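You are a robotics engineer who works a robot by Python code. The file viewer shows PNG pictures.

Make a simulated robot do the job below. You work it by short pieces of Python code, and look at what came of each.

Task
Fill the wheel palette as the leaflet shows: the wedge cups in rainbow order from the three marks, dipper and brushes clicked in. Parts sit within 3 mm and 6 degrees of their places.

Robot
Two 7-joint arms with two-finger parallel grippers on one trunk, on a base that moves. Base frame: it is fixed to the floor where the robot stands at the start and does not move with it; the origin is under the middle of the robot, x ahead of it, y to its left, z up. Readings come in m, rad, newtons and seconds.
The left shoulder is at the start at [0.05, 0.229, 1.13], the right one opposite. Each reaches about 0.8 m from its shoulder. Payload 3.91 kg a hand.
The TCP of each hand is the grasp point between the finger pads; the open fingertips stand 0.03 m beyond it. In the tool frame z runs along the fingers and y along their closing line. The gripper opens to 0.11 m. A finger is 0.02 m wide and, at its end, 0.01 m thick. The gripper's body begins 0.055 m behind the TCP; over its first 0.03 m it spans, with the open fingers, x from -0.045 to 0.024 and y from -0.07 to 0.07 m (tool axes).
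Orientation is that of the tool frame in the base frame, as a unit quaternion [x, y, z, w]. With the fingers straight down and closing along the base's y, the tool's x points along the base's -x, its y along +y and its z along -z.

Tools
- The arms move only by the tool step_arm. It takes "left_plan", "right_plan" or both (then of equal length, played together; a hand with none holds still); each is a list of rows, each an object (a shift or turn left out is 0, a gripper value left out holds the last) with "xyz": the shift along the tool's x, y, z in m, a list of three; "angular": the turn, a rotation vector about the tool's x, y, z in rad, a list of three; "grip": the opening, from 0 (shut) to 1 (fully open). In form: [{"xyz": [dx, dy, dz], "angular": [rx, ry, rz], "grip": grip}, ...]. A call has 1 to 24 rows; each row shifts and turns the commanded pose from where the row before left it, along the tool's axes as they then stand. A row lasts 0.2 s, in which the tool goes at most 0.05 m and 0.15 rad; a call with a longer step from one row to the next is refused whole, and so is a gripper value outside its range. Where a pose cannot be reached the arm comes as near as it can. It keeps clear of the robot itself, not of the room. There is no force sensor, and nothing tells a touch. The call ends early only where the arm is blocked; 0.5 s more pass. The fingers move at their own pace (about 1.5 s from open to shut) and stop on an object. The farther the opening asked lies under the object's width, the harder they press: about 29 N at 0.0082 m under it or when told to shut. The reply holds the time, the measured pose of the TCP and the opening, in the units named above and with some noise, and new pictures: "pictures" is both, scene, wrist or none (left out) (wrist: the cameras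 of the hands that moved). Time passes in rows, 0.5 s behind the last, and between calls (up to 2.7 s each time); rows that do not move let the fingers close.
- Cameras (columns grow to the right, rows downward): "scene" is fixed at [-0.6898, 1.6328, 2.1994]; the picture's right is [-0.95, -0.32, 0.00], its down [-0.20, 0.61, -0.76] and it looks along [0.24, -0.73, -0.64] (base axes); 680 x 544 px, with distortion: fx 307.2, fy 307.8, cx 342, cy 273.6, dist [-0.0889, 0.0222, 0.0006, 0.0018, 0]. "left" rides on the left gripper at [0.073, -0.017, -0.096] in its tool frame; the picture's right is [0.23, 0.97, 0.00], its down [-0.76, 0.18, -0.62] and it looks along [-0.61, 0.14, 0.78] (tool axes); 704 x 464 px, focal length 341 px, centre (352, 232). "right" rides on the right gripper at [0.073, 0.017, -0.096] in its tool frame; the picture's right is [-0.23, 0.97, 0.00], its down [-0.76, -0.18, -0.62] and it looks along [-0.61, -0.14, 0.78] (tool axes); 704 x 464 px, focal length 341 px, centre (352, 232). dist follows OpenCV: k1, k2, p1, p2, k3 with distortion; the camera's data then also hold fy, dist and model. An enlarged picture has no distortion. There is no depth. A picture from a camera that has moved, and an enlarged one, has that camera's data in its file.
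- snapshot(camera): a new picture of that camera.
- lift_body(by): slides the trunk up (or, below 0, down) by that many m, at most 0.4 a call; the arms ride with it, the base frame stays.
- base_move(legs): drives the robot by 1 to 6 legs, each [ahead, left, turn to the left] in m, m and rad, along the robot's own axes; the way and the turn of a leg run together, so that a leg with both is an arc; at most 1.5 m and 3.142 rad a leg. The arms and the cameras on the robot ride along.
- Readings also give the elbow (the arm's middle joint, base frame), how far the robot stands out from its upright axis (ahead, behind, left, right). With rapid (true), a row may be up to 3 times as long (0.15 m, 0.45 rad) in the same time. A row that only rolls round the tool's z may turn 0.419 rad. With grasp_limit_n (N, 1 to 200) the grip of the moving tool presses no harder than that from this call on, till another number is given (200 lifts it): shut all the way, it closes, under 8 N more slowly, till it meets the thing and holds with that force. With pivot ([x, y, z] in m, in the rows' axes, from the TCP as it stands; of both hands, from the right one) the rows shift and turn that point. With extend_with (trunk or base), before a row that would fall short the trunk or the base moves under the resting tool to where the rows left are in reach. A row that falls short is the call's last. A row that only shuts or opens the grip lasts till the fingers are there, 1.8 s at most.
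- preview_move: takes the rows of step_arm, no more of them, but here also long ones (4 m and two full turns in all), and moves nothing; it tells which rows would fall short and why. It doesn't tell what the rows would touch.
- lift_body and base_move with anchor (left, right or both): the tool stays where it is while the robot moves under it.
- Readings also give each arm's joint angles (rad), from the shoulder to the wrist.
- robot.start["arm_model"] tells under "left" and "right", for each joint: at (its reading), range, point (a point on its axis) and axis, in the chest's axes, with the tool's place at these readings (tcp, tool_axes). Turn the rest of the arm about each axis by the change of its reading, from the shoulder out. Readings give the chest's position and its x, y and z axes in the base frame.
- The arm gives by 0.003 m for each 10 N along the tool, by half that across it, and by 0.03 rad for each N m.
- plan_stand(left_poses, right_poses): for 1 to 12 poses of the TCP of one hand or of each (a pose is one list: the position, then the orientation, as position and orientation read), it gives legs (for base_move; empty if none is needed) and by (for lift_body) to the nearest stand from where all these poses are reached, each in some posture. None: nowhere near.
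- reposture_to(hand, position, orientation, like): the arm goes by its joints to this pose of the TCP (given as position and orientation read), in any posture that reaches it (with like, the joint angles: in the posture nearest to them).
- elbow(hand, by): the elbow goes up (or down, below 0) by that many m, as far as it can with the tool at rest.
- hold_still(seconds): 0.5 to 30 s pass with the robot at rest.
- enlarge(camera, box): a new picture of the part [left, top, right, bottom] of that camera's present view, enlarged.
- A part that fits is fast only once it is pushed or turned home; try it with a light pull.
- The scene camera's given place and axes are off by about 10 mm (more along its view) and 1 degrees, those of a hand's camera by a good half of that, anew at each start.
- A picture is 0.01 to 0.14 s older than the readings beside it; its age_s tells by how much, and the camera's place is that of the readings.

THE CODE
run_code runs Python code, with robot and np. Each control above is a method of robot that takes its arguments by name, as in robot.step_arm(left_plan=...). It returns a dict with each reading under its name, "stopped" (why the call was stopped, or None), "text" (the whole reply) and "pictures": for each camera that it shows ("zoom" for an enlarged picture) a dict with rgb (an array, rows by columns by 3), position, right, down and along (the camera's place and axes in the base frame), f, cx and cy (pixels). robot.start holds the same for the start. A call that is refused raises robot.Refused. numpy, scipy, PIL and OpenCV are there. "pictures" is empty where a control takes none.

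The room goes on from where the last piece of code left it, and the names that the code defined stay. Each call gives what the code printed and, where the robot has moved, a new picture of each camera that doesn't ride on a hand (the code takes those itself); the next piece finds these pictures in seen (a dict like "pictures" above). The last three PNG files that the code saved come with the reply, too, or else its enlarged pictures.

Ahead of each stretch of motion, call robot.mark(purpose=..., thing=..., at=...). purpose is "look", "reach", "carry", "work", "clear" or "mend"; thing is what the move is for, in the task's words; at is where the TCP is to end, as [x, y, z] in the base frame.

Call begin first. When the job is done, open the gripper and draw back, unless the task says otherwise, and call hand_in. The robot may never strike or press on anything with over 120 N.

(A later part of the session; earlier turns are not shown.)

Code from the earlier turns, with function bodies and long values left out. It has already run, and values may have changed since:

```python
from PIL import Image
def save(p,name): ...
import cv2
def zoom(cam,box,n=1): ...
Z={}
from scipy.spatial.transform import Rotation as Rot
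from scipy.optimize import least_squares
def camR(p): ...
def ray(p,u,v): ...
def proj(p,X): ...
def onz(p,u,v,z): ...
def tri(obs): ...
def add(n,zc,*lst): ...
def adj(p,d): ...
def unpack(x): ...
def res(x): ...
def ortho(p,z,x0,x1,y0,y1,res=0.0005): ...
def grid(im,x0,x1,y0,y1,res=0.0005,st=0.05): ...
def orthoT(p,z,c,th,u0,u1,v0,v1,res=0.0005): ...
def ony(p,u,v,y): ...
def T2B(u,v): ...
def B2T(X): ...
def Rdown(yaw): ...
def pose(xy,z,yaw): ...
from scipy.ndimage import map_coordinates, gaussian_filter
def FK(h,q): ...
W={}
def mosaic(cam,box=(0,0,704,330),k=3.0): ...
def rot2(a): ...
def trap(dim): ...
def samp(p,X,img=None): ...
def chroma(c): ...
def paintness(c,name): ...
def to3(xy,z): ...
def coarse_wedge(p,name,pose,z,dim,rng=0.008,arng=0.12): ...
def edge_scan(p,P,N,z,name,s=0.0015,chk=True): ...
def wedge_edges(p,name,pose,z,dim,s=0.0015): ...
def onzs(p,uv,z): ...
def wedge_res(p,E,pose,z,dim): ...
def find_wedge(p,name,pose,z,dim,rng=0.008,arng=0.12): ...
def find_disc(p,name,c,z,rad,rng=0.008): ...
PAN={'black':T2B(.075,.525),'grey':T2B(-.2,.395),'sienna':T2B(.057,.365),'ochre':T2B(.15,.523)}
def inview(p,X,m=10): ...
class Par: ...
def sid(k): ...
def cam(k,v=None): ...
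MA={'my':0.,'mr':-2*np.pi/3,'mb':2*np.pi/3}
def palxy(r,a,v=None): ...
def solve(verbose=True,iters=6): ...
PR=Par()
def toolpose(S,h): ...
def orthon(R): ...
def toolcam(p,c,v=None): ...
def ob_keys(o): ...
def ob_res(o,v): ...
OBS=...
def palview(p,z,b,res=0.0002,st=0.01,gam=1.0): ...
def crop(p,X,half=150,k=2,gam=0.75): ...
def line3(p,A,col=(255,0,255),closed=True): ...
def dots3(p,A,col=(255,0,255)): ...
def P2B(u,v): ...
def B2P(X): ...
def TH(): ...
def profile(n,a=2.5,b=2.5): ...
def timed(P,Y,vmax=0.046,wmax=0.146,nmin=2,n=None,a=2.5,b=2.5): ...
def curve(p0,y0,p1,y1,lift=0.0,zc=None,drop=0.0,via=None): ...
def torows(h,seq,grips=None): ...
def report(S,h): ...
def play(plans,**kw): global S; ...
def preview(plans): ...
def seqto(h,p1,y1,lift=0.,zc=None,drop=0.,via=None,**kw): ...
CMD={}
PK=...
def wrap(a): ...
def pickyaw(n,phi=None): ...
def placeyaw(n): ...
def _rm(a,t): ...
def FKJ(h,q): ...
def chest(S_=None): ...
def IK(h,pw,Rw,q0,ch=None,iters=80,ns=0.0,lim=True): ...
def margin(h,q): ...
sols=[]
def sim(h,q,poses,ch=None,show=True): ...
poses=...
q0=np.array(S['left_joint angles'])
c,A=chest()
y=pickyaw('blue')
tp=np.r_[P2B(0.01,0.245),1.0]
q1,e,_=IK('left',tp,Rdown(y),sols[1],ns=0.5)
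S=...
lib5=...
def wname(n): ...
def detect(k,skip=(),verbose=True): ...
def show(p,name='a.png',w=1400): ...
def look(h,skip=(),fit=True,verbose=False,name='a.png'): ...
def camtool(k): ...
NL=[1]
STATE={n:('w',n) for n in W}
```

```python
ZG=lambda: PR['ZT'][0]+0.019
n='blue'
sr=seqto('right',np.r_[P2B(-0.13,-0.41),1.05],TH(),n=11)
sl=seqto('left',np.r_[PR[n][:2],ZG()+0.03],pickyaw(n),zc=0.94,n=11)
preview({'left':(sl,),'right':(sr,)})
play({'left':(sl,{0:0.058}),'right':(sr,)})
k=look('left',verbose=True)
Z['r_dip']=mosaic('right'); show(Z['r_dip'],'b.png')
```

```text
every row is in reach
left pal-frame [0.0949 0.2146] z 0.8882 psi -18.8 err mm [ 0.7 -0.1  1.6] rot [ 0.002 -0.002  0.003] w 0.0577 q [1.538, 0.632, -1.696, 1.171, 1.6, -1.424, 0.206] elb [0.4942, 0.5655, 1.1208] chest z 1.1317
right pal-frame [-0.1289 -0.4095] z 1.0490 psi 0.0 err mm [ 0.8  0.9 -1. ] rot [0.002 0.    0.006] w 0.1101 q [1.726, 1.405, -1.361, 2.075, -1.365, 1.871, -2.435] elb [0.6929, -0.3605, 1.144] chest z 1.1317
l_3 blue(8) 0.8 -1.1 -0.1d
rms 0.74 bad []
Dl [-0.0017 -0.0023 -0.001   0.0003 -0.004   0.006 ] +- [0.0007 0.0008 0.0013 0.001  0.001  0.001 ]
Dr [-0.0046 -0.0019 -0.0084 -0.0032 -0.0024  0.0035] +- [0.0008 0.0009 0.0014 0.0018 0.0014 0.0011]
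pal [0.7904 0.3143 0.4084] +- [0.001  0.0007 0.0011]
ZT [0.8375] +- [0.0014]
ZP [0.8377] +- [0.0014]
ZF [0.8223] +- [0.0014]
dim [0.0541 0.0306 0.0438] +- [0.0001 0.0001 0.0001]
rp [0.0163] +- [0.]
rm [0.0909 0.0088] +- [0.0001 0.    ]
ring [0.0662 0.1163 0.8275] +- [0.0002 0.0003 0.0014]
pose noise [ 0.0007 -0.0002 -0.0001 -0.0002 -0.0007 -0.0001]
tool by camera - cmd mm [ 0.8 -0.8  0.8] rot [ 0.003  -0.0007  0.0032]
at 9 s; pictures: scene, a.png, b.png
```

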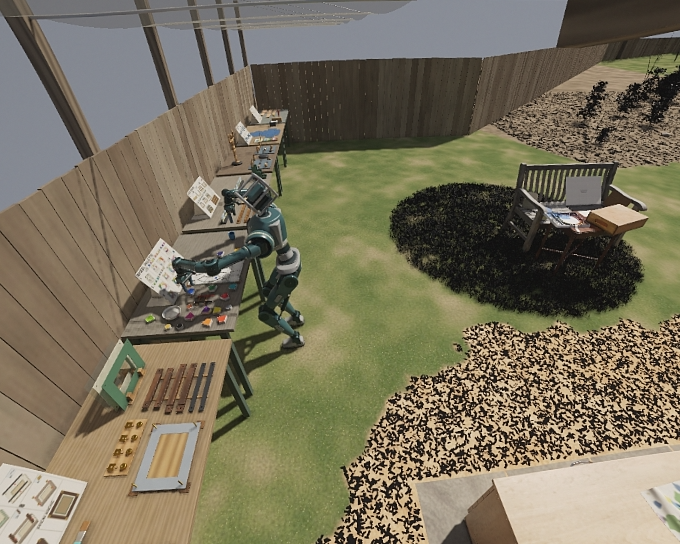

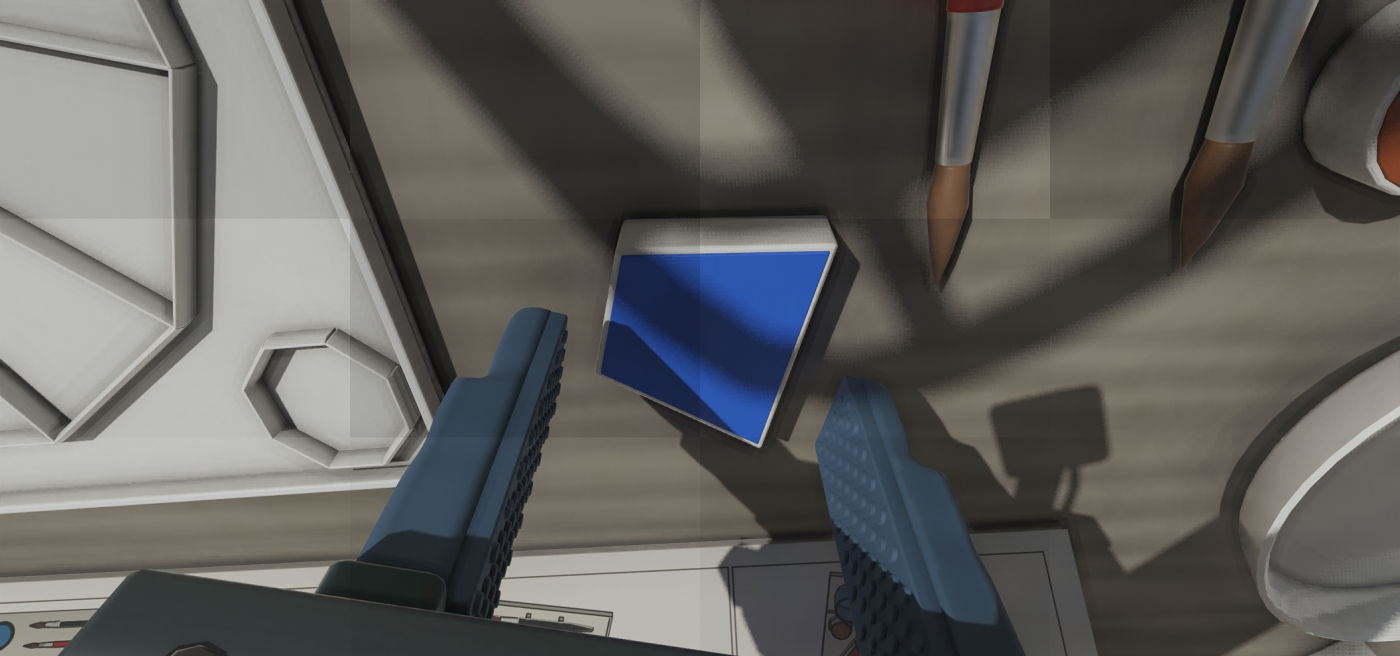

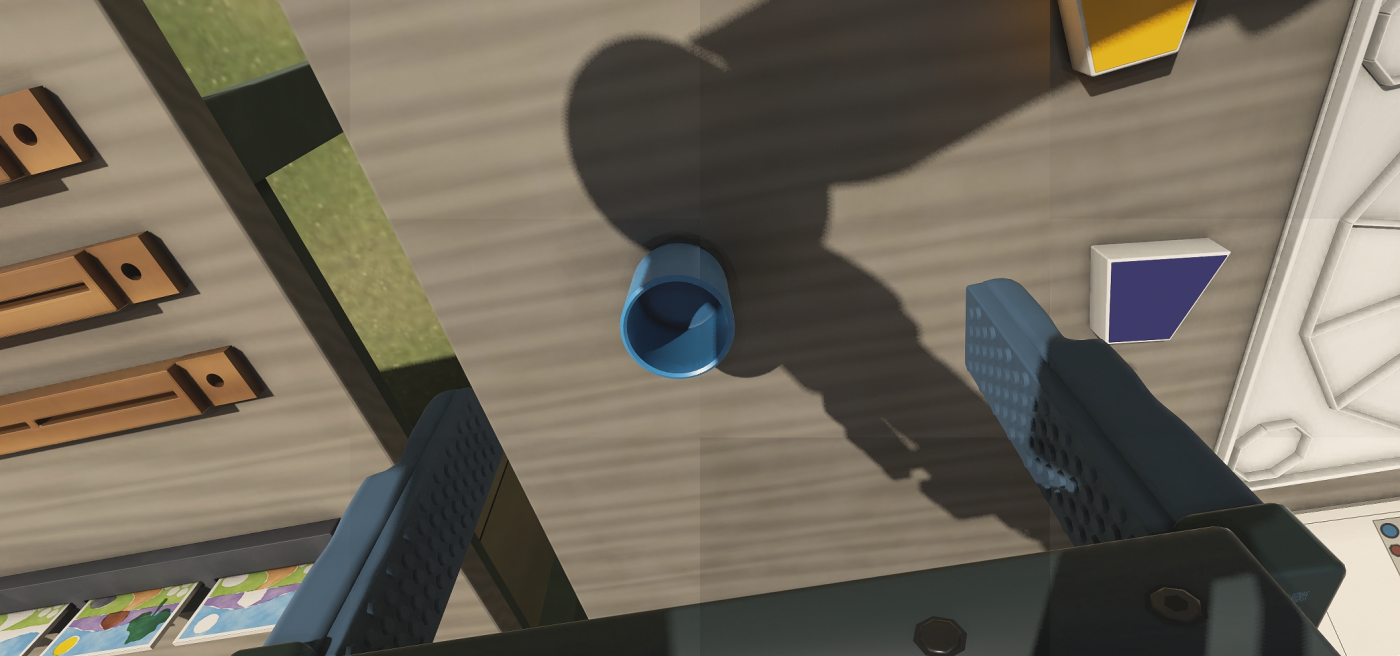

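```python
lib6=r'''
FLIP=np.diag([-1.,1,-1])
def handcam(p,c):
    q=toolcam(p,c); q['position']=FLIP@(q['position']-PR['F'+c]); q['right'],q['down'],q['along']=camR(q)@FLIP; return q
def offs(k):
    t,R=camtool(k); C=Z[k]['CMD']; return t-C['p'],(R*C['R'].inv()).as_rotvec()
def grasp(h,k,xy,z,yaw,width,nrows=4,**kw):
    o,r=offs(k); seq=seqto(h,np.r_[xy,z]-o,yaw-r[2],n=nrows); seq+=[seq[-1],seq[-1]]
    play({h:(seq,{len(seq)-1:width})},**kw)
def inhand_wedge(p,n,guess,z0):
    q=handcam(p,p['cam'][0]); f=find_wedge(q,n,guess,z0,PR['dim'],rng=0.005,arng=0.06)
    po,E,_=f; r=least_squares(lambda x:np.r_[wedge_res(q,E,x[:3],x[3],PR['dim'])/1e-4,(x[3]-z0)/0.001],np.r_[po,z0],x_scale=[1e-3,1e-3,.02,1e-3],loss='soft_l1')
    print('in hand mm',(r.x[:2]*1e3).round(2),'deg %.2f'%np.degrees(r.x[2]),'z %.2f (grasp %.2f)'%(r.x[3]*1e3,z0*1e3),'edges',sorted(set(E[:,0].astype(int).tolist())),'res',(r.fun[:-1]*0.1).round(2))
    return r.x
'''
exec(lib6)
n='blue'
grasp('left',k,PR[n][:2],ZG(),pickyaw(n),0.036)
p=mosaic('left',box=(200,60,500,280),k=4); show(p)
IH=inhand_wedge(p,n,np.r_[0,0,wrap(PR[n][2]-CMD['left']['y'])],-0.019)
```

```text
left pal-frame [0.095  0.2159] z 0.8561 psi -19.0 err mm [1.1 0.2 0.4] rot [ 0.    -0.004 -0.003] w 0.0459 q [1.477, 0.618, -1.698, 1.136, 1.578, -1.37, 0.182] elb [0.4959, 0.5596, 1.1054] chest z 1.1317
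in hand mm [-1.12  0.11] deg 89.98 z -17.79 (grasp -19.00) edges [0, 1, 2, 3] res [-0.03  0.02  0.02  0.04  0.01 -0.07  0.04  0.01]
at 11 s; pictures: scene, a.png
```

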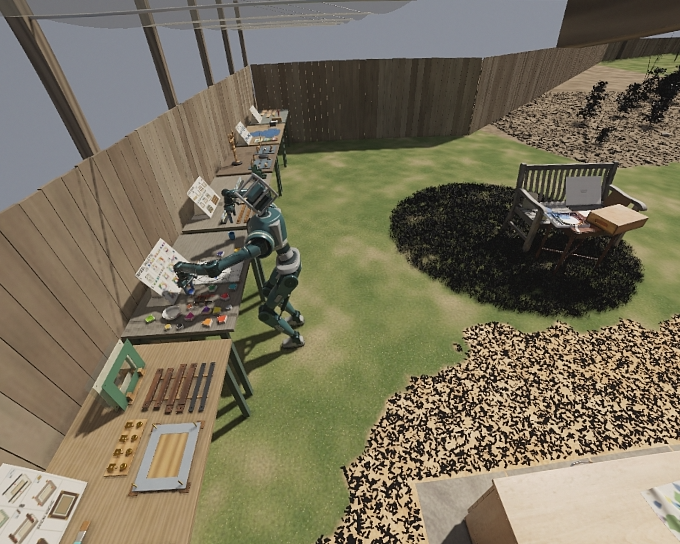

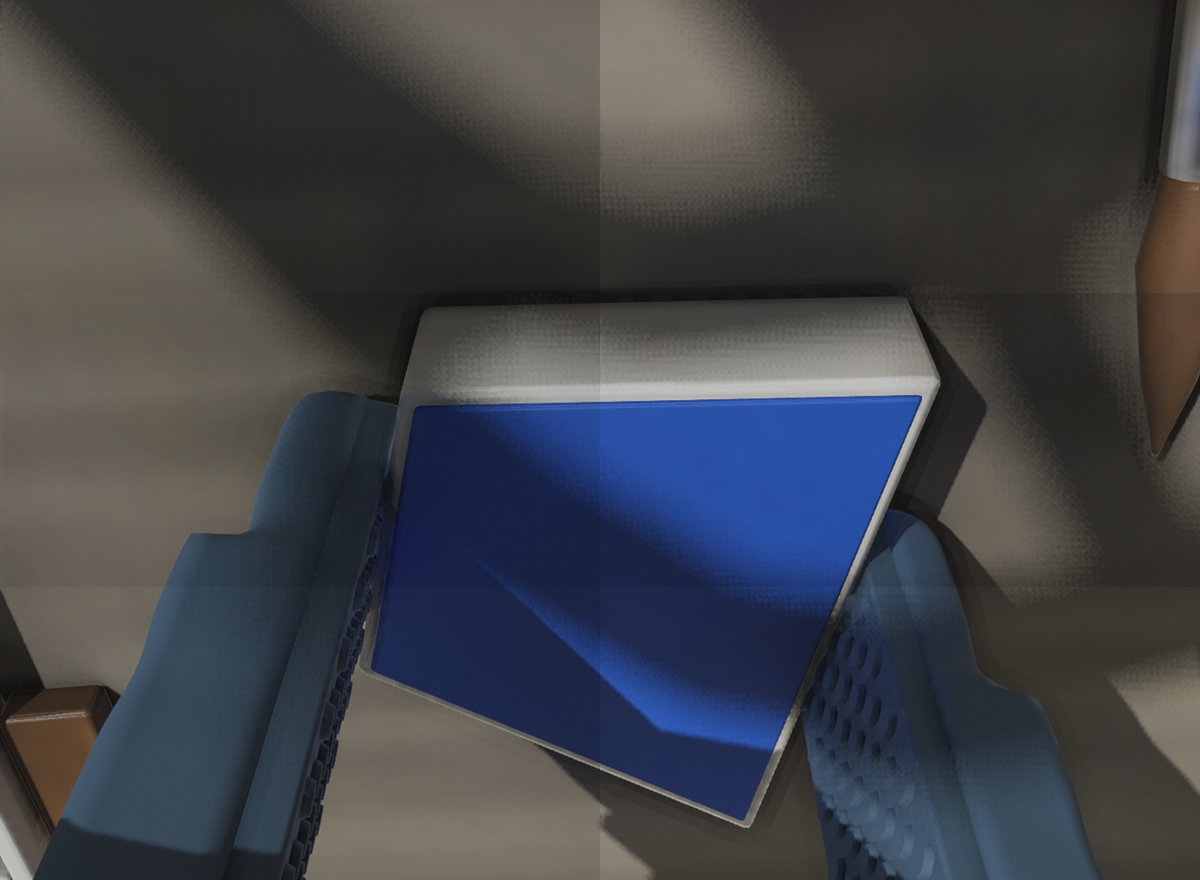

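```python
RP=0.091
def place_target(n,IH,yref):
    phi=TH()+np.radians(PK[n]); y=yref+wrap(phi-IH[2]-yref); c=palxy(RP,np.radians(PK[n])); return c-rot2(y)@IH[:2],y
IH=np.array([-0.0007,0.0001,IH[2],-0.0184])
STATE[n]=(None,None)
yref=CMD['left']['y']+wrap(TH()+np.radians(PK[n])-PR[n][2])
xy,y=place_target(n,IH,yref); zp=PR['ZW'][0]-IH[3]
robot.mark(purpose='carry',thing='blue wedge cup',at=[float(xy[0]),float(xy[1]),float(zp)])
OFF=np.array([.0007,-.0002,.0005])
seq=seqto('left',np.r_[xy,zp+0.028]-OFF,y,lift=0.015,zc=0.925); print(len(seq))
play({'left':(seq,)})
k=look('left',verbose=True)
IH2=inhand_wedge(Z[k],n,IH[:3],IH[3])
```

```text
9
left pal-frame [-0.0465  0.0807] z 0.8878 psi 30.0 err mm [-1.5  0.7 -0.1] rot [-0.004 -0.002  0.004] w 0.0458 q [1.567, 0.634, -1.745, 1.838, 1.522, -1.4, 1.73] elb [0.4926, 0.5641, 1.1305] chest z 1.1345
l_4 green(6) -0.9 0.3 0.2d; my(72) -1.2 1.5
rms 0.74 bad []
Dl [-0.0017 -0.0025 -0.002  -0.0002 -0.0038  0.0056] +- [0.0005 0.0007 0.0011 0.0009 0.001  0.0009]
Dr [-0.0045 -0.0021 -0.0093 -0.0035 -0.0022  0.0037] +- [0.0007 0.0009 0.0012 0.0018 0.0014 0.0011]
pal [0.7895 0.3142 0.4087] +- [0.0006 0.0006 0.0011]
ZT [0.838] +- [0.0012]
ZP [0.8383] +- [0.0012]
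ZF [0.823] +- [0.0012]
dim [0.054  0.0306 0.0438] +- [0.0001 0.0001 0.0001]
rp [0.0163] +- [0.]
rm [0.0909 0.0088] +- [0.0001 0.    ]
ring [0.0662 0.1162 0.8282] +- [0.0002 0.0003 0.0013]
pose noise [-0.0003  0.0001 -0.0005 -0.0006  0.001  -0.0018]
tool by camera - cmd mm [-0.9 -0.4 -0. ] rot [-0.0016 -0.0013  0.0005]
in hand mm [-1.46 -0.  ] deg 89.94 z -17.21 (grasp -18.40) edges [0, 1, 2, 3] res [-0.03  0.02  0.04  0.02 -0.01 -0.04  0.05  0.01]
at 13 s; pictures: scene, a.png
```

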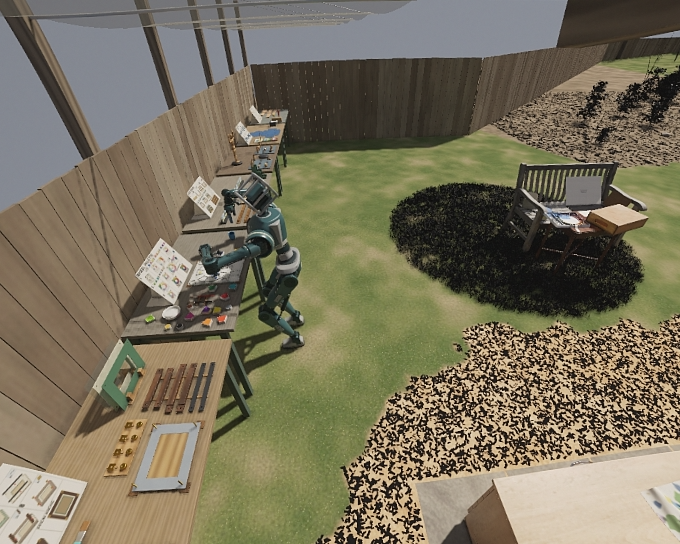

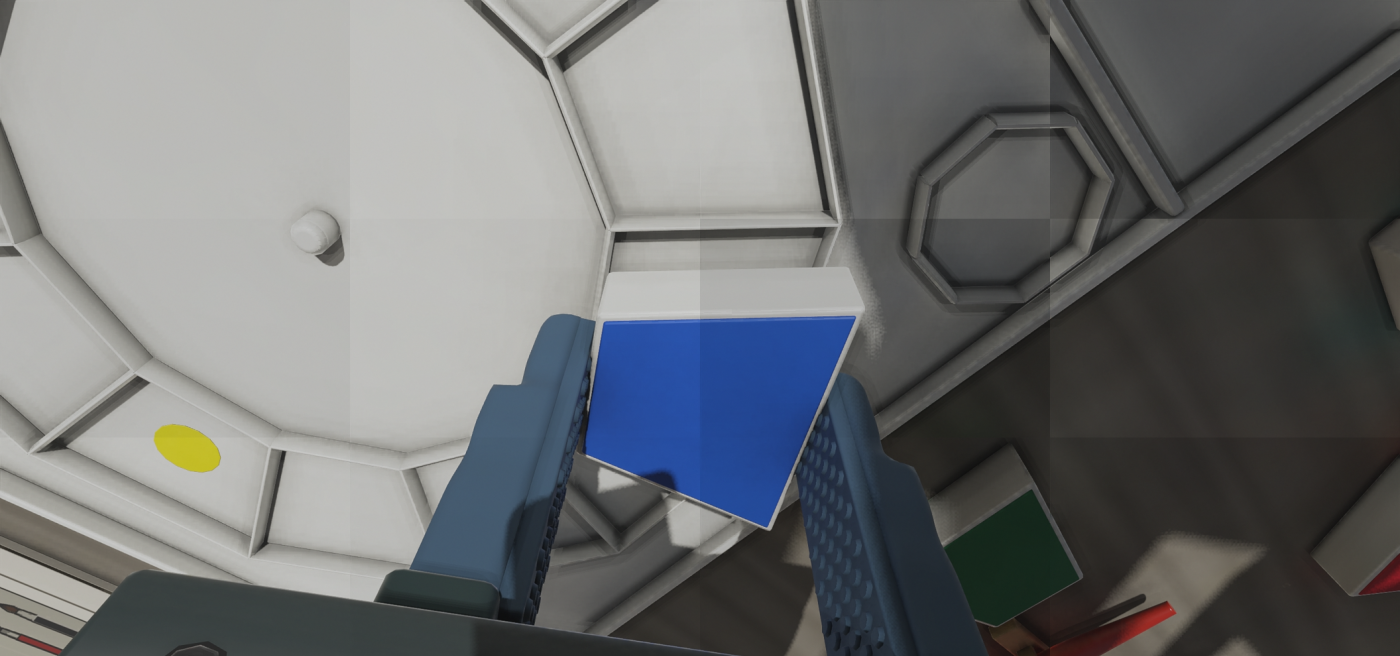

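```python
def ringpt(i,a): return np.r_[palxy(PR['ring'][i]/np.cos(np.pi/12),np.radians(a)),PR['ring'][2]]
def ringcrops(k,lst,name='a.png',half=40,kk=3.5):
    p=cam(k); ims=[]
    for i,a in lst:
        q=crop(p,ringpt(i,a),half,kk,gam=1.0); g=q['rgb'].astype(float); lo,hi=np.percentile(g,[1,99.7]); q['rgb']=np.clip((g-lo)/(hi-lo)*255,0,255).astype(np.uint8)
        for A in [ringpt(i,a+30),ringpt(i,a-30),ringpt(1-i,a)]:
            X=ringpt(i,a); d=(A-X)/np.linalg.norm(A-X); dots3(q,[X+d*t for t in np.arange(0,0.02,0.0015)],(255,0,0))
        cv2.putText(q['rgb'],'%d,%d'%(i,a),(3,14),0,.5,(255,0,255)); ims.append(q['rgb'])
    while len(ims)%5: ims.append(np.zeros_like(ims[0]))
    Image.fromarray(np.vstack([np.hstack(ims[j:j+5]) for j in range(0,len(ims),5)])).save(name)
L=[(0,165),(0,135),(1,135),(0,-45),(0,-15),(0,15),(0,45),(1,-15),(1,15),(1,75)]
ringcrops(k,L)
```

```text
at 13 s; pictures: a.png
```

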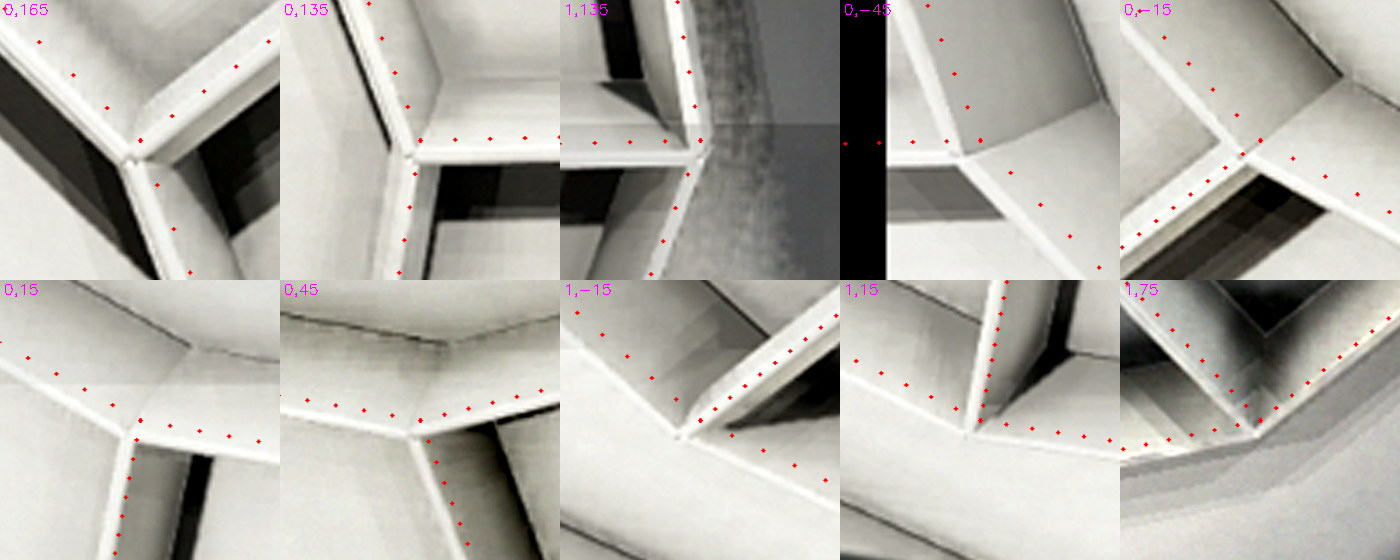

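```python
lib7=r'''
def segs(v=None):
    v=PR.v if v is None else v; out=[]; c=np.cos(np.pi/12); A=np.radians(np.arange(12)*30+15); U=np.c_[np.cos(A),np.sin(A)]; Un=np.roll(U,-1,0)
    a=[U*v['ring'][0]/c,U*v['ring'][1]/c,U*v['ring'][0]/c]; b=[Un*v['ring'][0]/c,Un*v['ring'][1]/c,U*v['ring'][1]/c]
    A8=np.radians(np.arange(8)*45+22.5); U8=np.c_[np.cos(A8),np.sin(A8)]*v['oct'][2]/np.cos(np.pi/8)
    for s in [(1,1),(1,-1),(-1,-1),(-1,1)]:
        cc=np.array(s)*v['oct'][:2]; a.append(cc+U8); b.append(cc+np.roll(U8,-1,0))
    R=rot2(v['pal'][2]); return v['pal'][:2]+np.vstack(a)@R.T,v['pal'][:2]+np.vstack(b)@R.T
def segz(i,v=None):
    v=PR.v if v is None else v; return np.where(np.asarray(i)<36,v['ring'][2],v['oct'][3])
def ridges(k,s=0.0016,draw=None):
    p=cam(k); A,B=segs(); out=[]; t=np.arange(-s-0.001,s+0.001,0.00005); f=np.linspace(.12,.88,24)
    for i,(a,b) in enumerate(zip(A,B)):
        z=float(segz(i)); mid=np.r_[(a+b)/2,z]
        if not inview(p,mid,5): continue
        d=(b-a)/np.linalg.norm(b-a); n=np.array([d[1],-d[0]]); P=a+f[:,None]*(b-a); C=samp(p,to3(P[:,None,:]+t[None,:,None]*n,z)); m=np.log(np.maximum(C.mean(-1),1)); m=gaussian_filter(m,(0,2))
        r=np.minimum(m[:,20:-20]-m[:,7:-33],m[:,20:-20]-m[:,33:-7]); r=gaussian_filter(r,(0,2)); j=r.argmax(1); val=r.max(1); cc=C[np.arange(len(f)),j+20]
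        ok=(val>0.03)&(C.min((1,2))>=0)&((cc.max(1)-cc.min(1))/np.maximum(cc.max(1),1)<0.16)&(j>0)&(j<r.shape[1]-1)
        if ok.sum()<12: continue
        tt=t[j+20]; inl=ok&(np.abs(tt-np.median(tt[ok]))<0.00022)
        if inl.sum()<12: continue
        out.append((i,*proj(p,to3(a+f[inl].mean()*(b-a)+tt[inl].mean()*n,z))[0]))
    return np.array(out)
def ridge_res(p,E,v):
    A,B=segs(v); i=E[:,0].astype(int); d=B[i]-A[i]; d/=np.linalg.norm(d,axis=1)[:,None]; X=onzs(p,E[:,1:],segz(i,v)); return ((X-A[i])*np.c_[d[:,1],-d[:,0]]).sum(1)
_ok2,_or2=ob_keys,ob_res
def ob_keys(o):
    if o[1]=='ridge': return ['D'+o[0][0],sid(o[0]),'pal','ring','oct']
    return _ok2(o)
def ob_res(o,v):
    if o[1]=='ridge': return ridge_res(cam(o[0],v),o[3],v)/0.00013
    return _or2(o,v)
_detect=detect
def detect(k,skip=(),verbose=True):
    _detect(k,skip,verbose); E=ridges(k)
    if len(E)>=3: OBS.append((k,'ridge','ridge',E)); print('ridges',len(E))
'''
exec(lib7)
PR.add('oct',[.111,.111,.0205,.8292],[.003,.003,.003,.003]); PR.v['ring'][2]=0.8293
for rep in range(2):
    OBS[:]=[o for o in OBS if o[1] not in('ring','ridge')]
    for kk in ['l_a','r_a','l_1','r_1','l_2','l_3','l_4']:
        E=ridges(kk,s=0.0016 if rep==0 else 0.001)
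        if len(E)>=3: OBS.append((kk,'ridge','ridge',E))
    solve(verbose=rep==1)
for o in OBS:
    if o[1]=='ridge': print(o[0],len(o[3]),(ob_res(o,PR.v)*0.13).round(1))
print(PR['oct'],PR.sd['oct'],PR['Fl'],PR['Fr'])
for kk in PR.v:
    if kk.startswith('n_'): print(kk,PR[kk])
ringcrops(k,L)
```

```text
rms 0.93 bad [('l_a', 'ridge', 2.5)]
rms 0.9 bad []
Dl [-0.0017 -0.0025 -0.0022 -0.0009 -0.0039  0.0054] +- [0.0005 0.0007 0.001  0.0008 0.0009 0.0009]
Dr [-0.0044 -0.0017 -0.009  -0.0052 -0.002   0.004 ] +- [0.0007 0.0008 0.0011 0.0013 0.0011 0.001 ]
pal [0.7892 0.3139 0.4086] +- [0.0006 0.0005 0.001 ]
ZT [0.8379] +- [0.0011]
ZP [0.838] +- [0.0011]
ZF [0.8227] +- [0.0011]
dim [0.0541 0.0306 0.0438] +- [0.0001 0.0001 0.0001]
rp [0.0164] +- [0.]
rm [0.0909 0.0088] +- [0.0001 0.    ]
ring [0.0658 0.1158 0.8294] +- [0.0001 0.0001 0.0011]
l_a 9 [ 0.5 -0.2  0.5 -0.  -0.1  0.  -0.1 -0.1  0. ]
r_a 10 [-0.1  0.   0.   0.2 -0.1  0.  -0.1  0.1 -0.1 -0. ]
l_1 20 [-0.1  0.  -0.1 -0.1 -0.1 -0.   0.   0.  -0.  -0.   0.2 -0.1 -0.1 -0.1  0.   0.   0.1  0.1 -0.1 -0.6]
r_1 34 [-0.  -0.  -0.   0.2  0.1  0.  -0.  -0.1 -0.   0.   0.   0.  -0.1 -0.1  0.  -0.1  0.1  0.  -0.   0.1  0.1  0.1 -0.   0.1  0.   0.   0.1 -0.1  0.
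 -0.1 -0.1  0.   0.1 -0.1]
l_2 23 [-0.2  0.  -0.1 -0.1  0.1  0.  -0.1  0.   0.   0.1 -0.  -0.3  0.1  0.2  0.   0.1 -0.   0.1  0.1 -0.1  0.5 -0.1 -0.1]
l_3 12 [-0.   0.1 -0.   0.  -0.1  0.1  0.   0.   0.  -0.  -0.  -0. ]
l_4 19 [-0.   0.  -0.   0.2  0.1  0.  -0.1  0.2 -0.  -0.  -0.  -0.3  0.   0.3  0.1 -0.2 -0.   0.4  0.8]
[0.1119 0.1117 0.0195 0.8293] [0.0001 0.0001 0.     0.0011] [ 0.0004 -0.0009  0.    ] [0.0001 0.0005 0.0004]
n_l_0.3061_0.3858_1.1842 [ 0.0001  0.     -0.0003  0.0006 -0.0005  0.0007]
n_r_0.4141_0.0322_1.1681 [-0.     -0.0001  0.0001  0.0011 -0.      0.0006]
n_l_0.4924_0.5529_1.1850 [-0.0002  0.0002  0.0006  0.0004  0.0011  0.    ]
n_r_0.7345_0.2723_1.1695 [ 0.0001 -0.     -0.0002 -0.0013 -0.0001 -0.0005]
n_l_0.6307_0.5221_1.0945 [-0.0006 -0.0002  0.0005  0.0001 -0.0006  0.0007]
n_l_0.7209_0.5259_0.9811 [ 0.0008 -0.0002 -0.0005 -0.0005 -0.0001  0.0011]
n_l_0.6852_0.3014_0.9813 [-0.0003  0.     -0.0004 -0.0007  0.0003 -0.0022]
at 13 s; pictures: a.png
```

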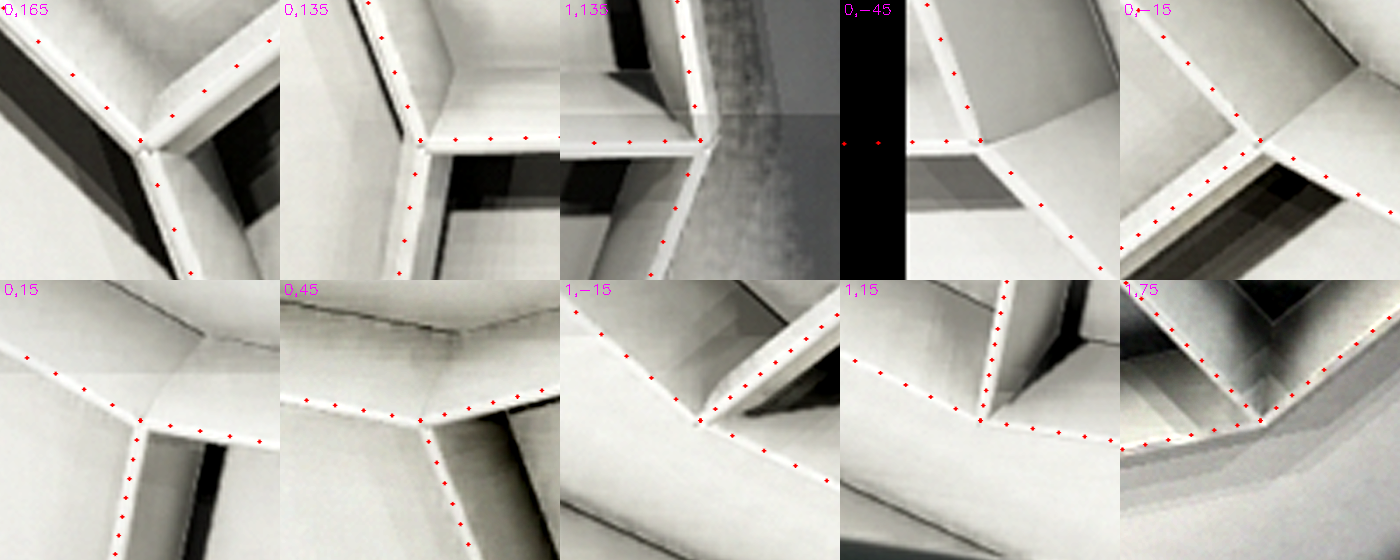

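```python
RP=0.0908; PR.v['ZW'][0]=PR['ZT'][0]+0.004
IH=inhand_wedge(Z[k],n,IH2[:3],IH2[3])
def lower(h,k,xy,z,yaw,nrows=5,**kw):
    o,r=offs(k); print('offset',(o*1e3).round(1),r.round(4),'shift',((np.r_[xy,z]-o-CMD[h]['p'])*1e3).round(1))
    p0=CMD[h]['p']; p1=np.r_[xy,z]-o; y0=CMD[h]['y']; y1=yaw-r[2]
    w=np.cumsum(profile(nrows,1.5,3.5)); w/=w[-1]; seq=[]
    for f in w:
        g=min(1,f/0.45); seq.append((np.r_[p0[:2]+(p1[:2]-p0[:2])*g,p0[2]+(p1[2]-p0[2])*f],y0+(y1-y0)*g))
    play({h:(seq,)},**kw)
xy,y=place_target(n,IH,CMD['left']['y']); zp=PR['ZW'][0]-IH[3]
lower('left',k,xy,zp+0.001,y)
k=look('left')
def held_in_pocket(k,n,IH):
    IH3=inhand_wedge(Z[k],n,IH[:3],IH[3]); t,R=camtool(k); Rm=R.as_matrix()@FLIP; X=t+Rm@np.r_[IH3[:2],IH3[3]]; a=TH()+np.radians(PK[n])
    print('cup - pocket (radial, tangential) mm',(rot2(a).T@(X[:2]-palxy(RP,np.radians(PK[n])))*1e3).round(2),'z-ZT %.2f'%((X[2]-PR['ZT'][0])*1e3),'deg %.2f'%np.degrees(wrap(np.arctan2(Rm[1,0],Rm[0,0])+IH3[2]-a)))
held_in_pocket(k,n,IH)
```

```text
in hand mm [-1.42  0.01] deg 89.93 z -17.26 (grasp -17.21) edges [0, 1, 2, 3] res [-0.04  0.01  0.03  0.01 -0.01 -0.03  0.04 -0.  ]
offset [-1.2 -0.6 -0.1] [-0.0014 -0.0004  0.0006] shift [  1.1   0.6 -27.7]
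left pal-frame [-0.0428  0.0784] z 0.8616 psi 30.0 err mm [ 0.5 -0.9  1.4] rot [-0.001  0.002  0.003] w 0.0458 q [1.515, 0.62, -1.765, 1.805, 1.475, -1.361, 1.719] elb [0.4972, 0.5612, 1.1183] chest z 1.1345
l_5 green(4) 1.3 0.5 -0.2d; my(72) 2.1 -0.5
ridges 9
rms 1.14 bad [('l_5', 'ridge', 5.7)]
pose noise [ 0.0004 -0.0004  0.0002 -0.0004 -0.0029  0.0015]
tool by camera - cmd mm [ 0.4 -0.4  0.9] rot [-0.0027  0.002   0.0044]
in hand mm [-1.31  0.03] deg 89.98 z -17.42 (grasp -17.26) edges [0, 1, 2, 3] res [-0.05  0.01  0.03  0.02 -0.01 -0.06  0.04  0.01]
cup - pocket (radial, tangential) mm [-1.11 -0.91] z-ZT 5.91 deg 0.27
at 14 s; pictures: scene, a.png
```

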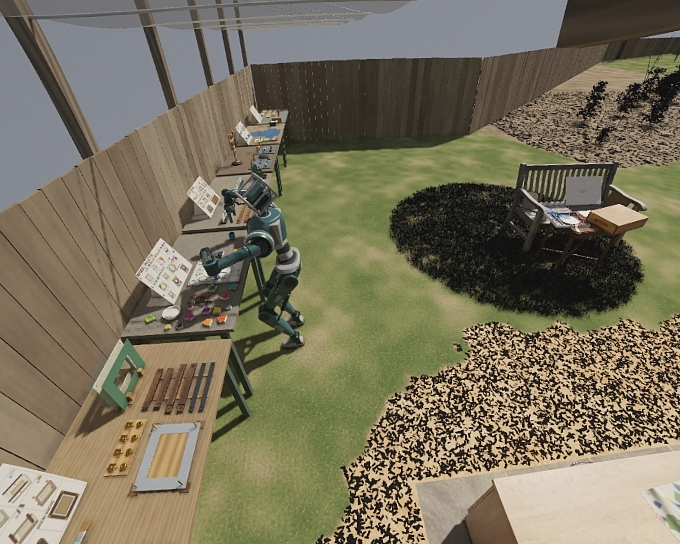

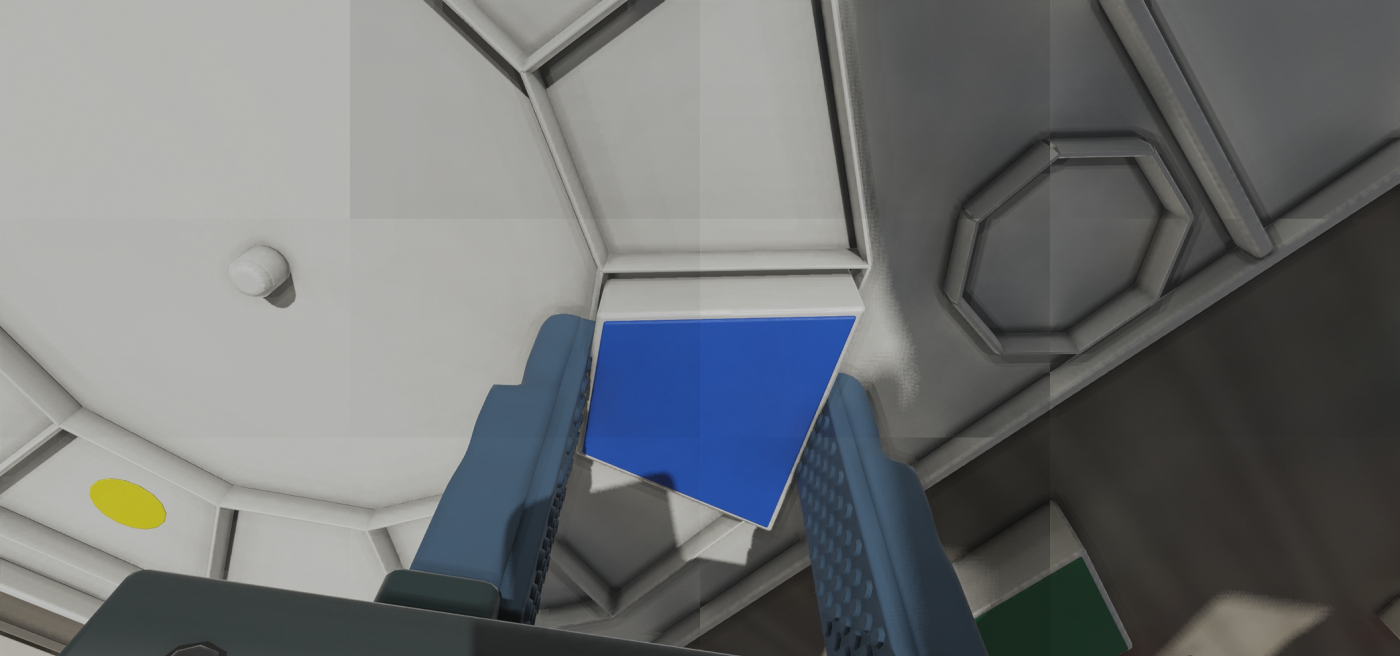

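```python
lib8=r'''
import io, contextlib
def quiet(f,*a,**k):
    with contextlib.redirect_stdout(io.StringIO()): return f(*a,**k)
def solve1(k):
    key=sid(k); os_=[o for o in OBS if o[0]==k]; PR.add(key,np.zeros(6),[.0007]*3+[.0018]*3)
    if not os_: return
    def f(x):
        PR.v[key]=x; return np.concatenate([ob_res(o,PR.v)/1.5 for o in os_]+[x/PR.pri[key][1]])
    PR.v[key]=least_squares(f,PR.v[key].copy(),x_scale=1e-3,loss='soft_l1').x
def refit(k,skip=(),verbose=False):
    OBS[:]=[o for o in OBS if o[0]!=k]; PR.add(sid(k),np.zeros(6),[.0007]*3+[.0018]*3); PR.v[sid(k)][:]=0
    _detect(k,skip); solve1(k)
    for s in (0.0025,0.0014,0.0008):
        OBS[:]=[o for o in OBS if not(o[0]==k and o[1]=='ridge')]; E=ridges(k,s)
        if len(E)>=3: OBS.append((k,'ridge','ridge',E)); solve1(k)
    print('ridges',len(E)); solve(verbose,iters=4)
    t,R=camtool(k); C=Z[k]['CMD']; print('noise',PR[sid(k)],'tool-cmd mm',((t-C['p'])*1e3).round(1),'rot',(R*C['R'].inv()).as_rotvec().round(4))
def look(h,skip=(),verbose=False,name='a.png',w=1100):
    NL[0]+=1; k='%s_%d'%(h[0],NL[0]); Z[k]=mosaic(h); Z[k]['S']={a:b for a,b in S.items() if a!='pictures'}; Z[k]['CMD']=dict(CMD[h])
    if name: show(Z[k],name,w)
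    refit(k,skip,verbose); return k
'''
exec(lib8)
for kk in PR.pri:
    if kk.startswith('n_'): PR.pri[kk]=(np.zeros(6),np.array([.0007]*3+[.0018]*3))
refit(k,verbose=True)
held_in_pocket(k,n,IH)
print((ob_res(OBS[-1],PR.v)*0.13).round(1))
p=zoom('left',[280,110,460,200],1); save(p,'a.png')
```

```text
l_5 green(4) 1.0 0.5 -0.2d; my(72) 1.6 -0.4
ridges 15
rms 0.91 bad []
Dl [-0.0014 -0.0023 -0.0015 -0.001  -0.004   0.0056] +- [0.0006 0.0007 0.0011 0.0009 0.0011 0.001 ]
Dr [-0.0042 -0.0016 -0.0083 -0.0048 -0.0022  0.0039] +- [0.0007 0.0008 0.0012 0.0016 0.0015 0.0012]
pal [0.7898 0.3144 0.4086] +- [0.0006 0.0006 0.0011]
ZT [0.8376] +- [0.0011]
ZP [0.8377] +- [0.0012]
ZF [0.8223] +- [0.0011]
dim [0.0541 0.0306 0.0438] +- [0.0001 0.0001 0.0001]
rp [0.0163] +- [0.]
rm [0.0909 0.0088] +- [0.0001 0.    ]
ring [0.0658 0.1158 0.829 ] +- [0.0001 0.0002 0.0011]
noise [ 0.001  -0.0003  0.0003 -0.0006 -0.0001  0.0014] tool-cmd mm [0.2 0.  0.9] rot [-0.0037  0.0001  0.0026]
in hand mm [-1.15  0.09] deg 89.97 z -17.69 (grasp -17.26) edges [0, 1, 2, 3] res [-0.06  0.01  0.02  0.02 -0.01 -0.05  0.04 -0.  ]
cup - pocket (radial, tangential) mm [-0.44 -0.82] z-ZT 5.84 deg 0.15
[ 0.   0.   0.   0.  -0.4  0.  -0.1  0.1 -0.   0.3  0.1 -0.3 -0.1  0.5 -0.1]
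at 14 s; pictures: a.png
```

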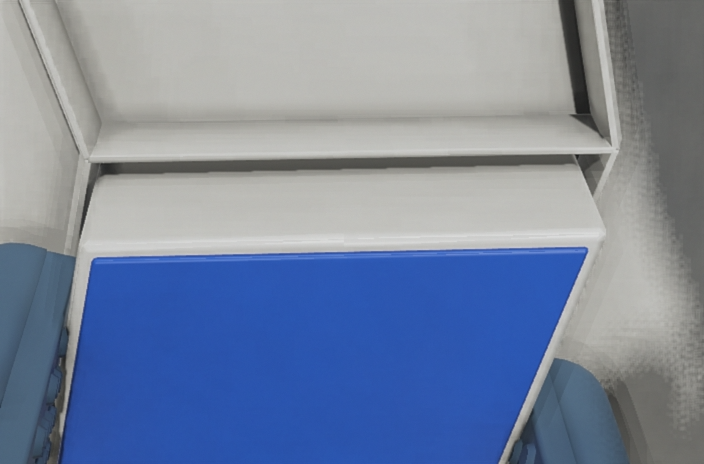

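```python
lib9=r'''
ZG=lambda: PR['ZT'][0]+0.0208
NAME={'blue':'blue wedge cup','red':'red wedge cup','yellow':'yellow wedge cup','ro':'red-orange wedge cup','orange':'orange wedge cup','yo':'yellow-orange wedge cup','bv':'blue-violet wedge cup','violet':'violet wedge cup','rv':'red-violet wedge cup','teal':'blue-green wedge cup','green':'green wedge cup','yg':'yellow-green wedge cup',
      'black':'black round pan','grey':'grey round pan','sienna':'red-brown round pan','ochre':'ochre round pan'}
def fl(*a): return [float(x) for x in np.r_[a]]
def seated(n):
    key=n+'@p'; PR.add(key,np.r_[palxy(RP,np.radians(PK[n])),TH()+np.radians(PK[n])],[.002,.002,.03]); STATE[n]=('W',key)
    for m in MA:
        if abs(wrap(MA[m]-np.radians(PK[n])))<0.01: STATE[m]=(None,None)
def release(h,thing,w):
    robot.mark(purpose='clear',thing=thing,at=fl(CMD[h]['p']+[0,0,0.02]))
def release_and_reach(h,prev,n,p1,y1,wopen=0.058,zc=0.93,lift=0.018,**kw):
    robot.mark(purpose='reach',thing=NAME.get(n,n),at=fl(p1[:2],p1[2]-0.03))
    seq=seqto(h,p1,y1,lift=lift,zc=zc,**kw); seq=[(CMD[h]['p'],CMD[h]['y'])]+seq; print('rows',len(seq))
    r=preview({h:(seq,)})
    if 'every row is in reach' not in r['text']: raise RuntimeError('not in reach')
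    play({h:(seq,{0:wopen})})
def pocket_report():
    for n,(ty,key) in STATE.items():
        if ty=='W' and key in PR.sd:
            a=TH()+np.radians(PK[n]); print('  ',n,(rot2(a).T@(PR[key][:2]-palxy(RP,np.radians(PK[n])))*1e3).round(2),'%.2f deg'%np.degrees(wrap(PR[key][2]-a)),end=';')
    print(' ZW-ZT %.2f'%((PR['ZW'][0]-PR['ZT'][0])*1e3))
def pick_and_carry(h,n,k,zc=0.93,hover=0.028,**kw):
    global IH
    y=pickyaw(n); grasp(h,k,PR[n][:2],ZG(),y,0.036)
    w=S[h+'_grip_width']
    if not 0.043<w<0.048: raise RuntimeError('bad grip %s'%w)
    p=mosaic(h,box=(200,60,500,280),k=3); IH=inhand_wedge(p,n,np.r_[0,0,wrap(PR[n][2]-y)],PR['ZT'][0]-ZG())
    STATE[n]=(None,None)
    xy,y=place_target(n,IH,CMD[h]['y']+TURN.get(n,wrap(TH()+np.radians(PK[n])-PR[n][2]))); zp=PR['ZW'][0]-IH[3]
    robot.mark(purpose='carry',thing=NAME[n],at=fl(xy,zp))
    seq=seqto(h,np.r_[xy,zp+hover],y,lift=0.015,zc=zc,**kw); print('rows',len(seq))
    r=preview({h:(seq,)})
    if 'every row is in reach' not in r['text']: raise RuntimeError('not in reach')
    play({h:(seq,)})
    k=look(h); IH=inhand_wedge(Z[k],n,IH[:3],IH[3]); return k
def set_wedge(h,n,k,dz=0.0003):
    xy,y=place_target(n,IH,CMD[h]['y']); lower(h,k,xy,PR['ZW'][0]-IH[3]+dz,y)
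    k=look(h,name='b.png'); held_in_pocket(k,n,IH); return k
'''
exec(lib9); TURN={}
PR.pri['ZW']=(PR['ZT']+0.0045,np.array([0.003])); PR.pri['ZQ']=(PR['ZT']+0.0045,np.array([0.003]))
n='red'
release_and_reach('left','blue',n,np.r_[PR[n][:2],ZG()+0.03],pickyaw(n)); seated('blue')
k=look('left'); pocket_report()
```

```text
rows 10
every row is in reach
left pal-frame [-0.1585  0.2955] z 0.8880 psi 39.8 err mm [ 0.5  1.5 -0.4] rot [-0.001 -0.003  0.005] w 0.0576 q [1.602, 1.482, -1.806, 2.239, 1.447, -1.407, 1.457] elb [0.2408, 0.6076, 1.1251] chest z 1.1304
l_6 red(8) -0.7 1.1 0.2d; yellow(4) -0.6 1.3 0.2d; green(6) 0.4 1.8 -0.1d; grey(71) -0.9 1.1
ridges 0
rms 0.92 bad []
noise [-0.0007 -0.0005  0.     -0.0013 -0.0007 -0.003 ] tool-cmd mm [-0.   1.3 -0.8] rot [-0.0029  0.0012  0.0002]
 ZW-ZT 4.01
at 17 s; pictures: scene, a.png
```

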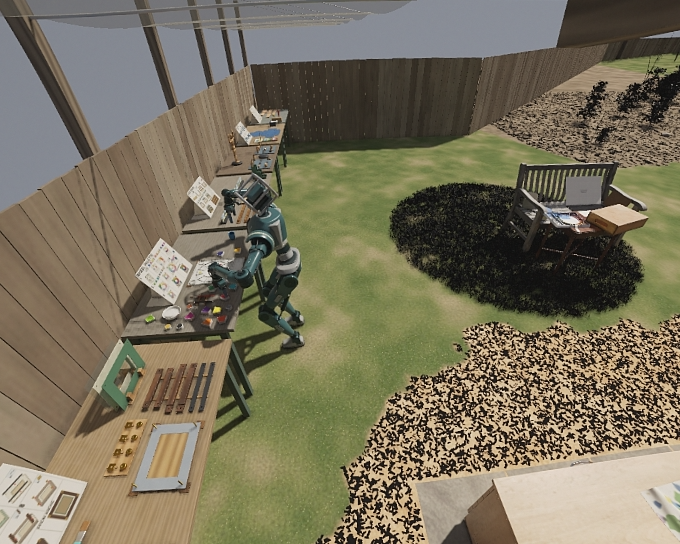

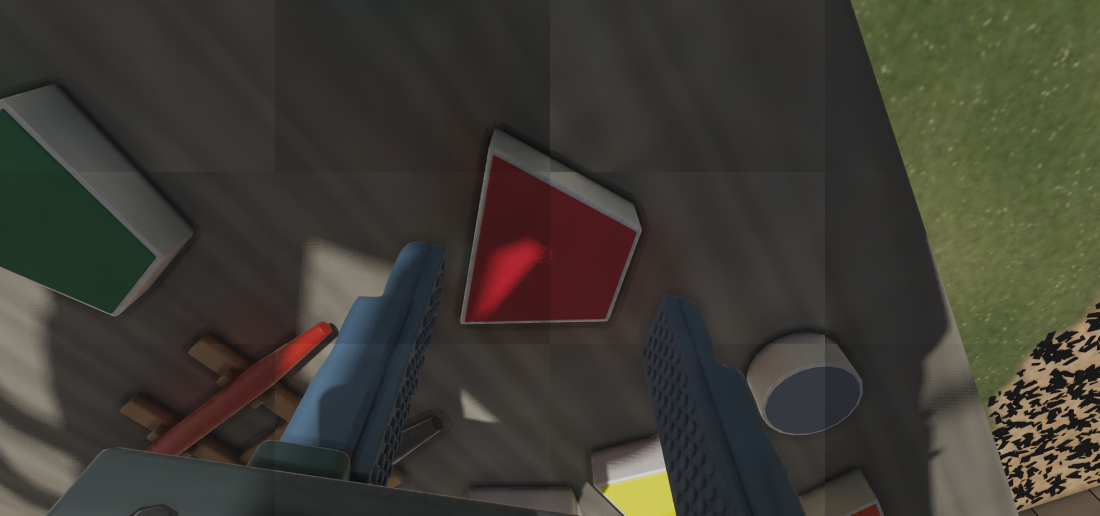

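```python
k=pick_and_carry('left','red',k); pocket_report()
```

```text
left pal-frame [-0.1604  0.2927] z 0.8595 psi 39.8 err mm [ 0.1 -0.4  0.1] rot [0.    0.    0.005] w 0.0457 q [1.538, 1.459, -1.843, 2.227, 1.379, -1.332, 1.482] elb [0.2472, 0.6077, 1.1235] chest z 1.1304
in hand mm [1.71 0.01] deg -90.03 z -21.35 (grasp -20.80) edges [0, 1, 2, 3] res [-0.02 -0.06  0.04  0.07 -0.09 -0.07  0.04  0.06]
rows 12
every row is in reach
left pal-frame [-0.0462 -0.0784] z 0.8911 psi -30.0 err mm [ 0.9 -0.3 -0.1] rot [ 0.002 -0.     0.   ] w 0.0456 q [1.543, 0.155, -1.705, 1.539, 1.546, -1.433, 0.855] elb [0.5925, 0.4581, 1.124] chest z 1.1345
l_7 bv(8) -0.1 -0.7 -0.1d; my(72) 1.0 1.6
ridges 27
rms 0.92 bad []
noise [ 0.0002 -0.0001  0.0014 -0.0013  0.0012  0.0023] tool-cmd mm [0.4 0.8 0.3] rot [ 0.0005 -0.0009 -0.0007]
in hand mm [1.68 0.01] deg -90.13 z -21.29 (grasp -21.35) edges [0, 1, 2, 3] res [-0.01 -0.06 -0.01  0.62 -0.05 -0.07  0.05  0.04]
 ZW-ZT 3.68
at 21 s; pictures: scene, a.png
```

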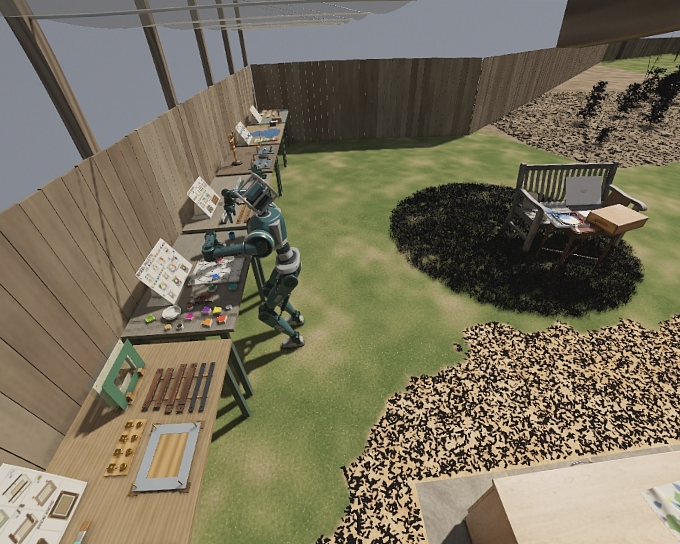

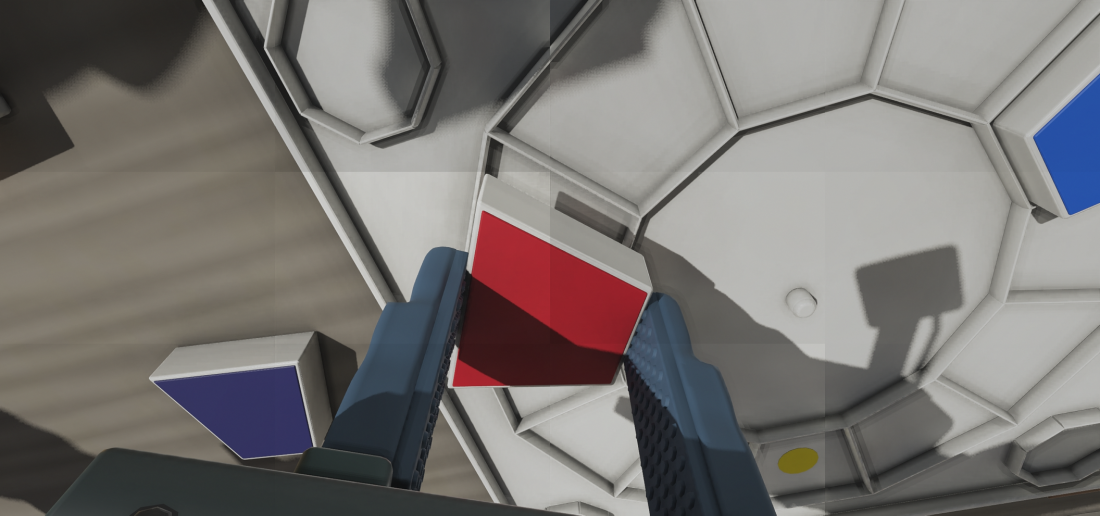

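```python
PR.v['ZW'][0]=PR['ZT'][0]+0.0042
k=set_wedge('left','red',k); pocket_report()
```

```text
offset [0.4 0.8 0.3] [ 0.0005 -0.0009 -0.0007] shift [ -0.8  -0.6 -27.6]
left pal-frame [-0.0472 -0.0798] z 0.8638 psi -29.8 err mm [ 0.9 -1.2  0.1] rot [ 0.002 -0.    -0.002] w 0.0456 q [1.496, 0.15, -1.733, 1.527, 1.503, -1.396, 0.859] elb [0.594, 0.4528, 1.1053] chest z 1.1345
l_8 bv(4) -1.1 -1.0 -0.1d
ridges 20
rms 0.94 bad []
noise [ 0.0009  0.0004  0.0003 -0.0002  0.0008  0.0024] tool-cmd mm [-0.7  0.6  1.2] rot [-0.0002  0.0008 -0.0014]
in hand mm [1.63 0.03] deg -90.16 z -21.20 (grasp -21.29) edges [0, 1, 2, 3] res [-0.01 -0.06 -0.    0.64 -0.06 -0.08  0.07  0.04]
cup - pocket (radial, tangential) mm [ 0.11 -0.84] z-ZT 5.41 deg -0.05
 ZW-ZT 4.12
at 23 s; pictures: scene, b.png
```

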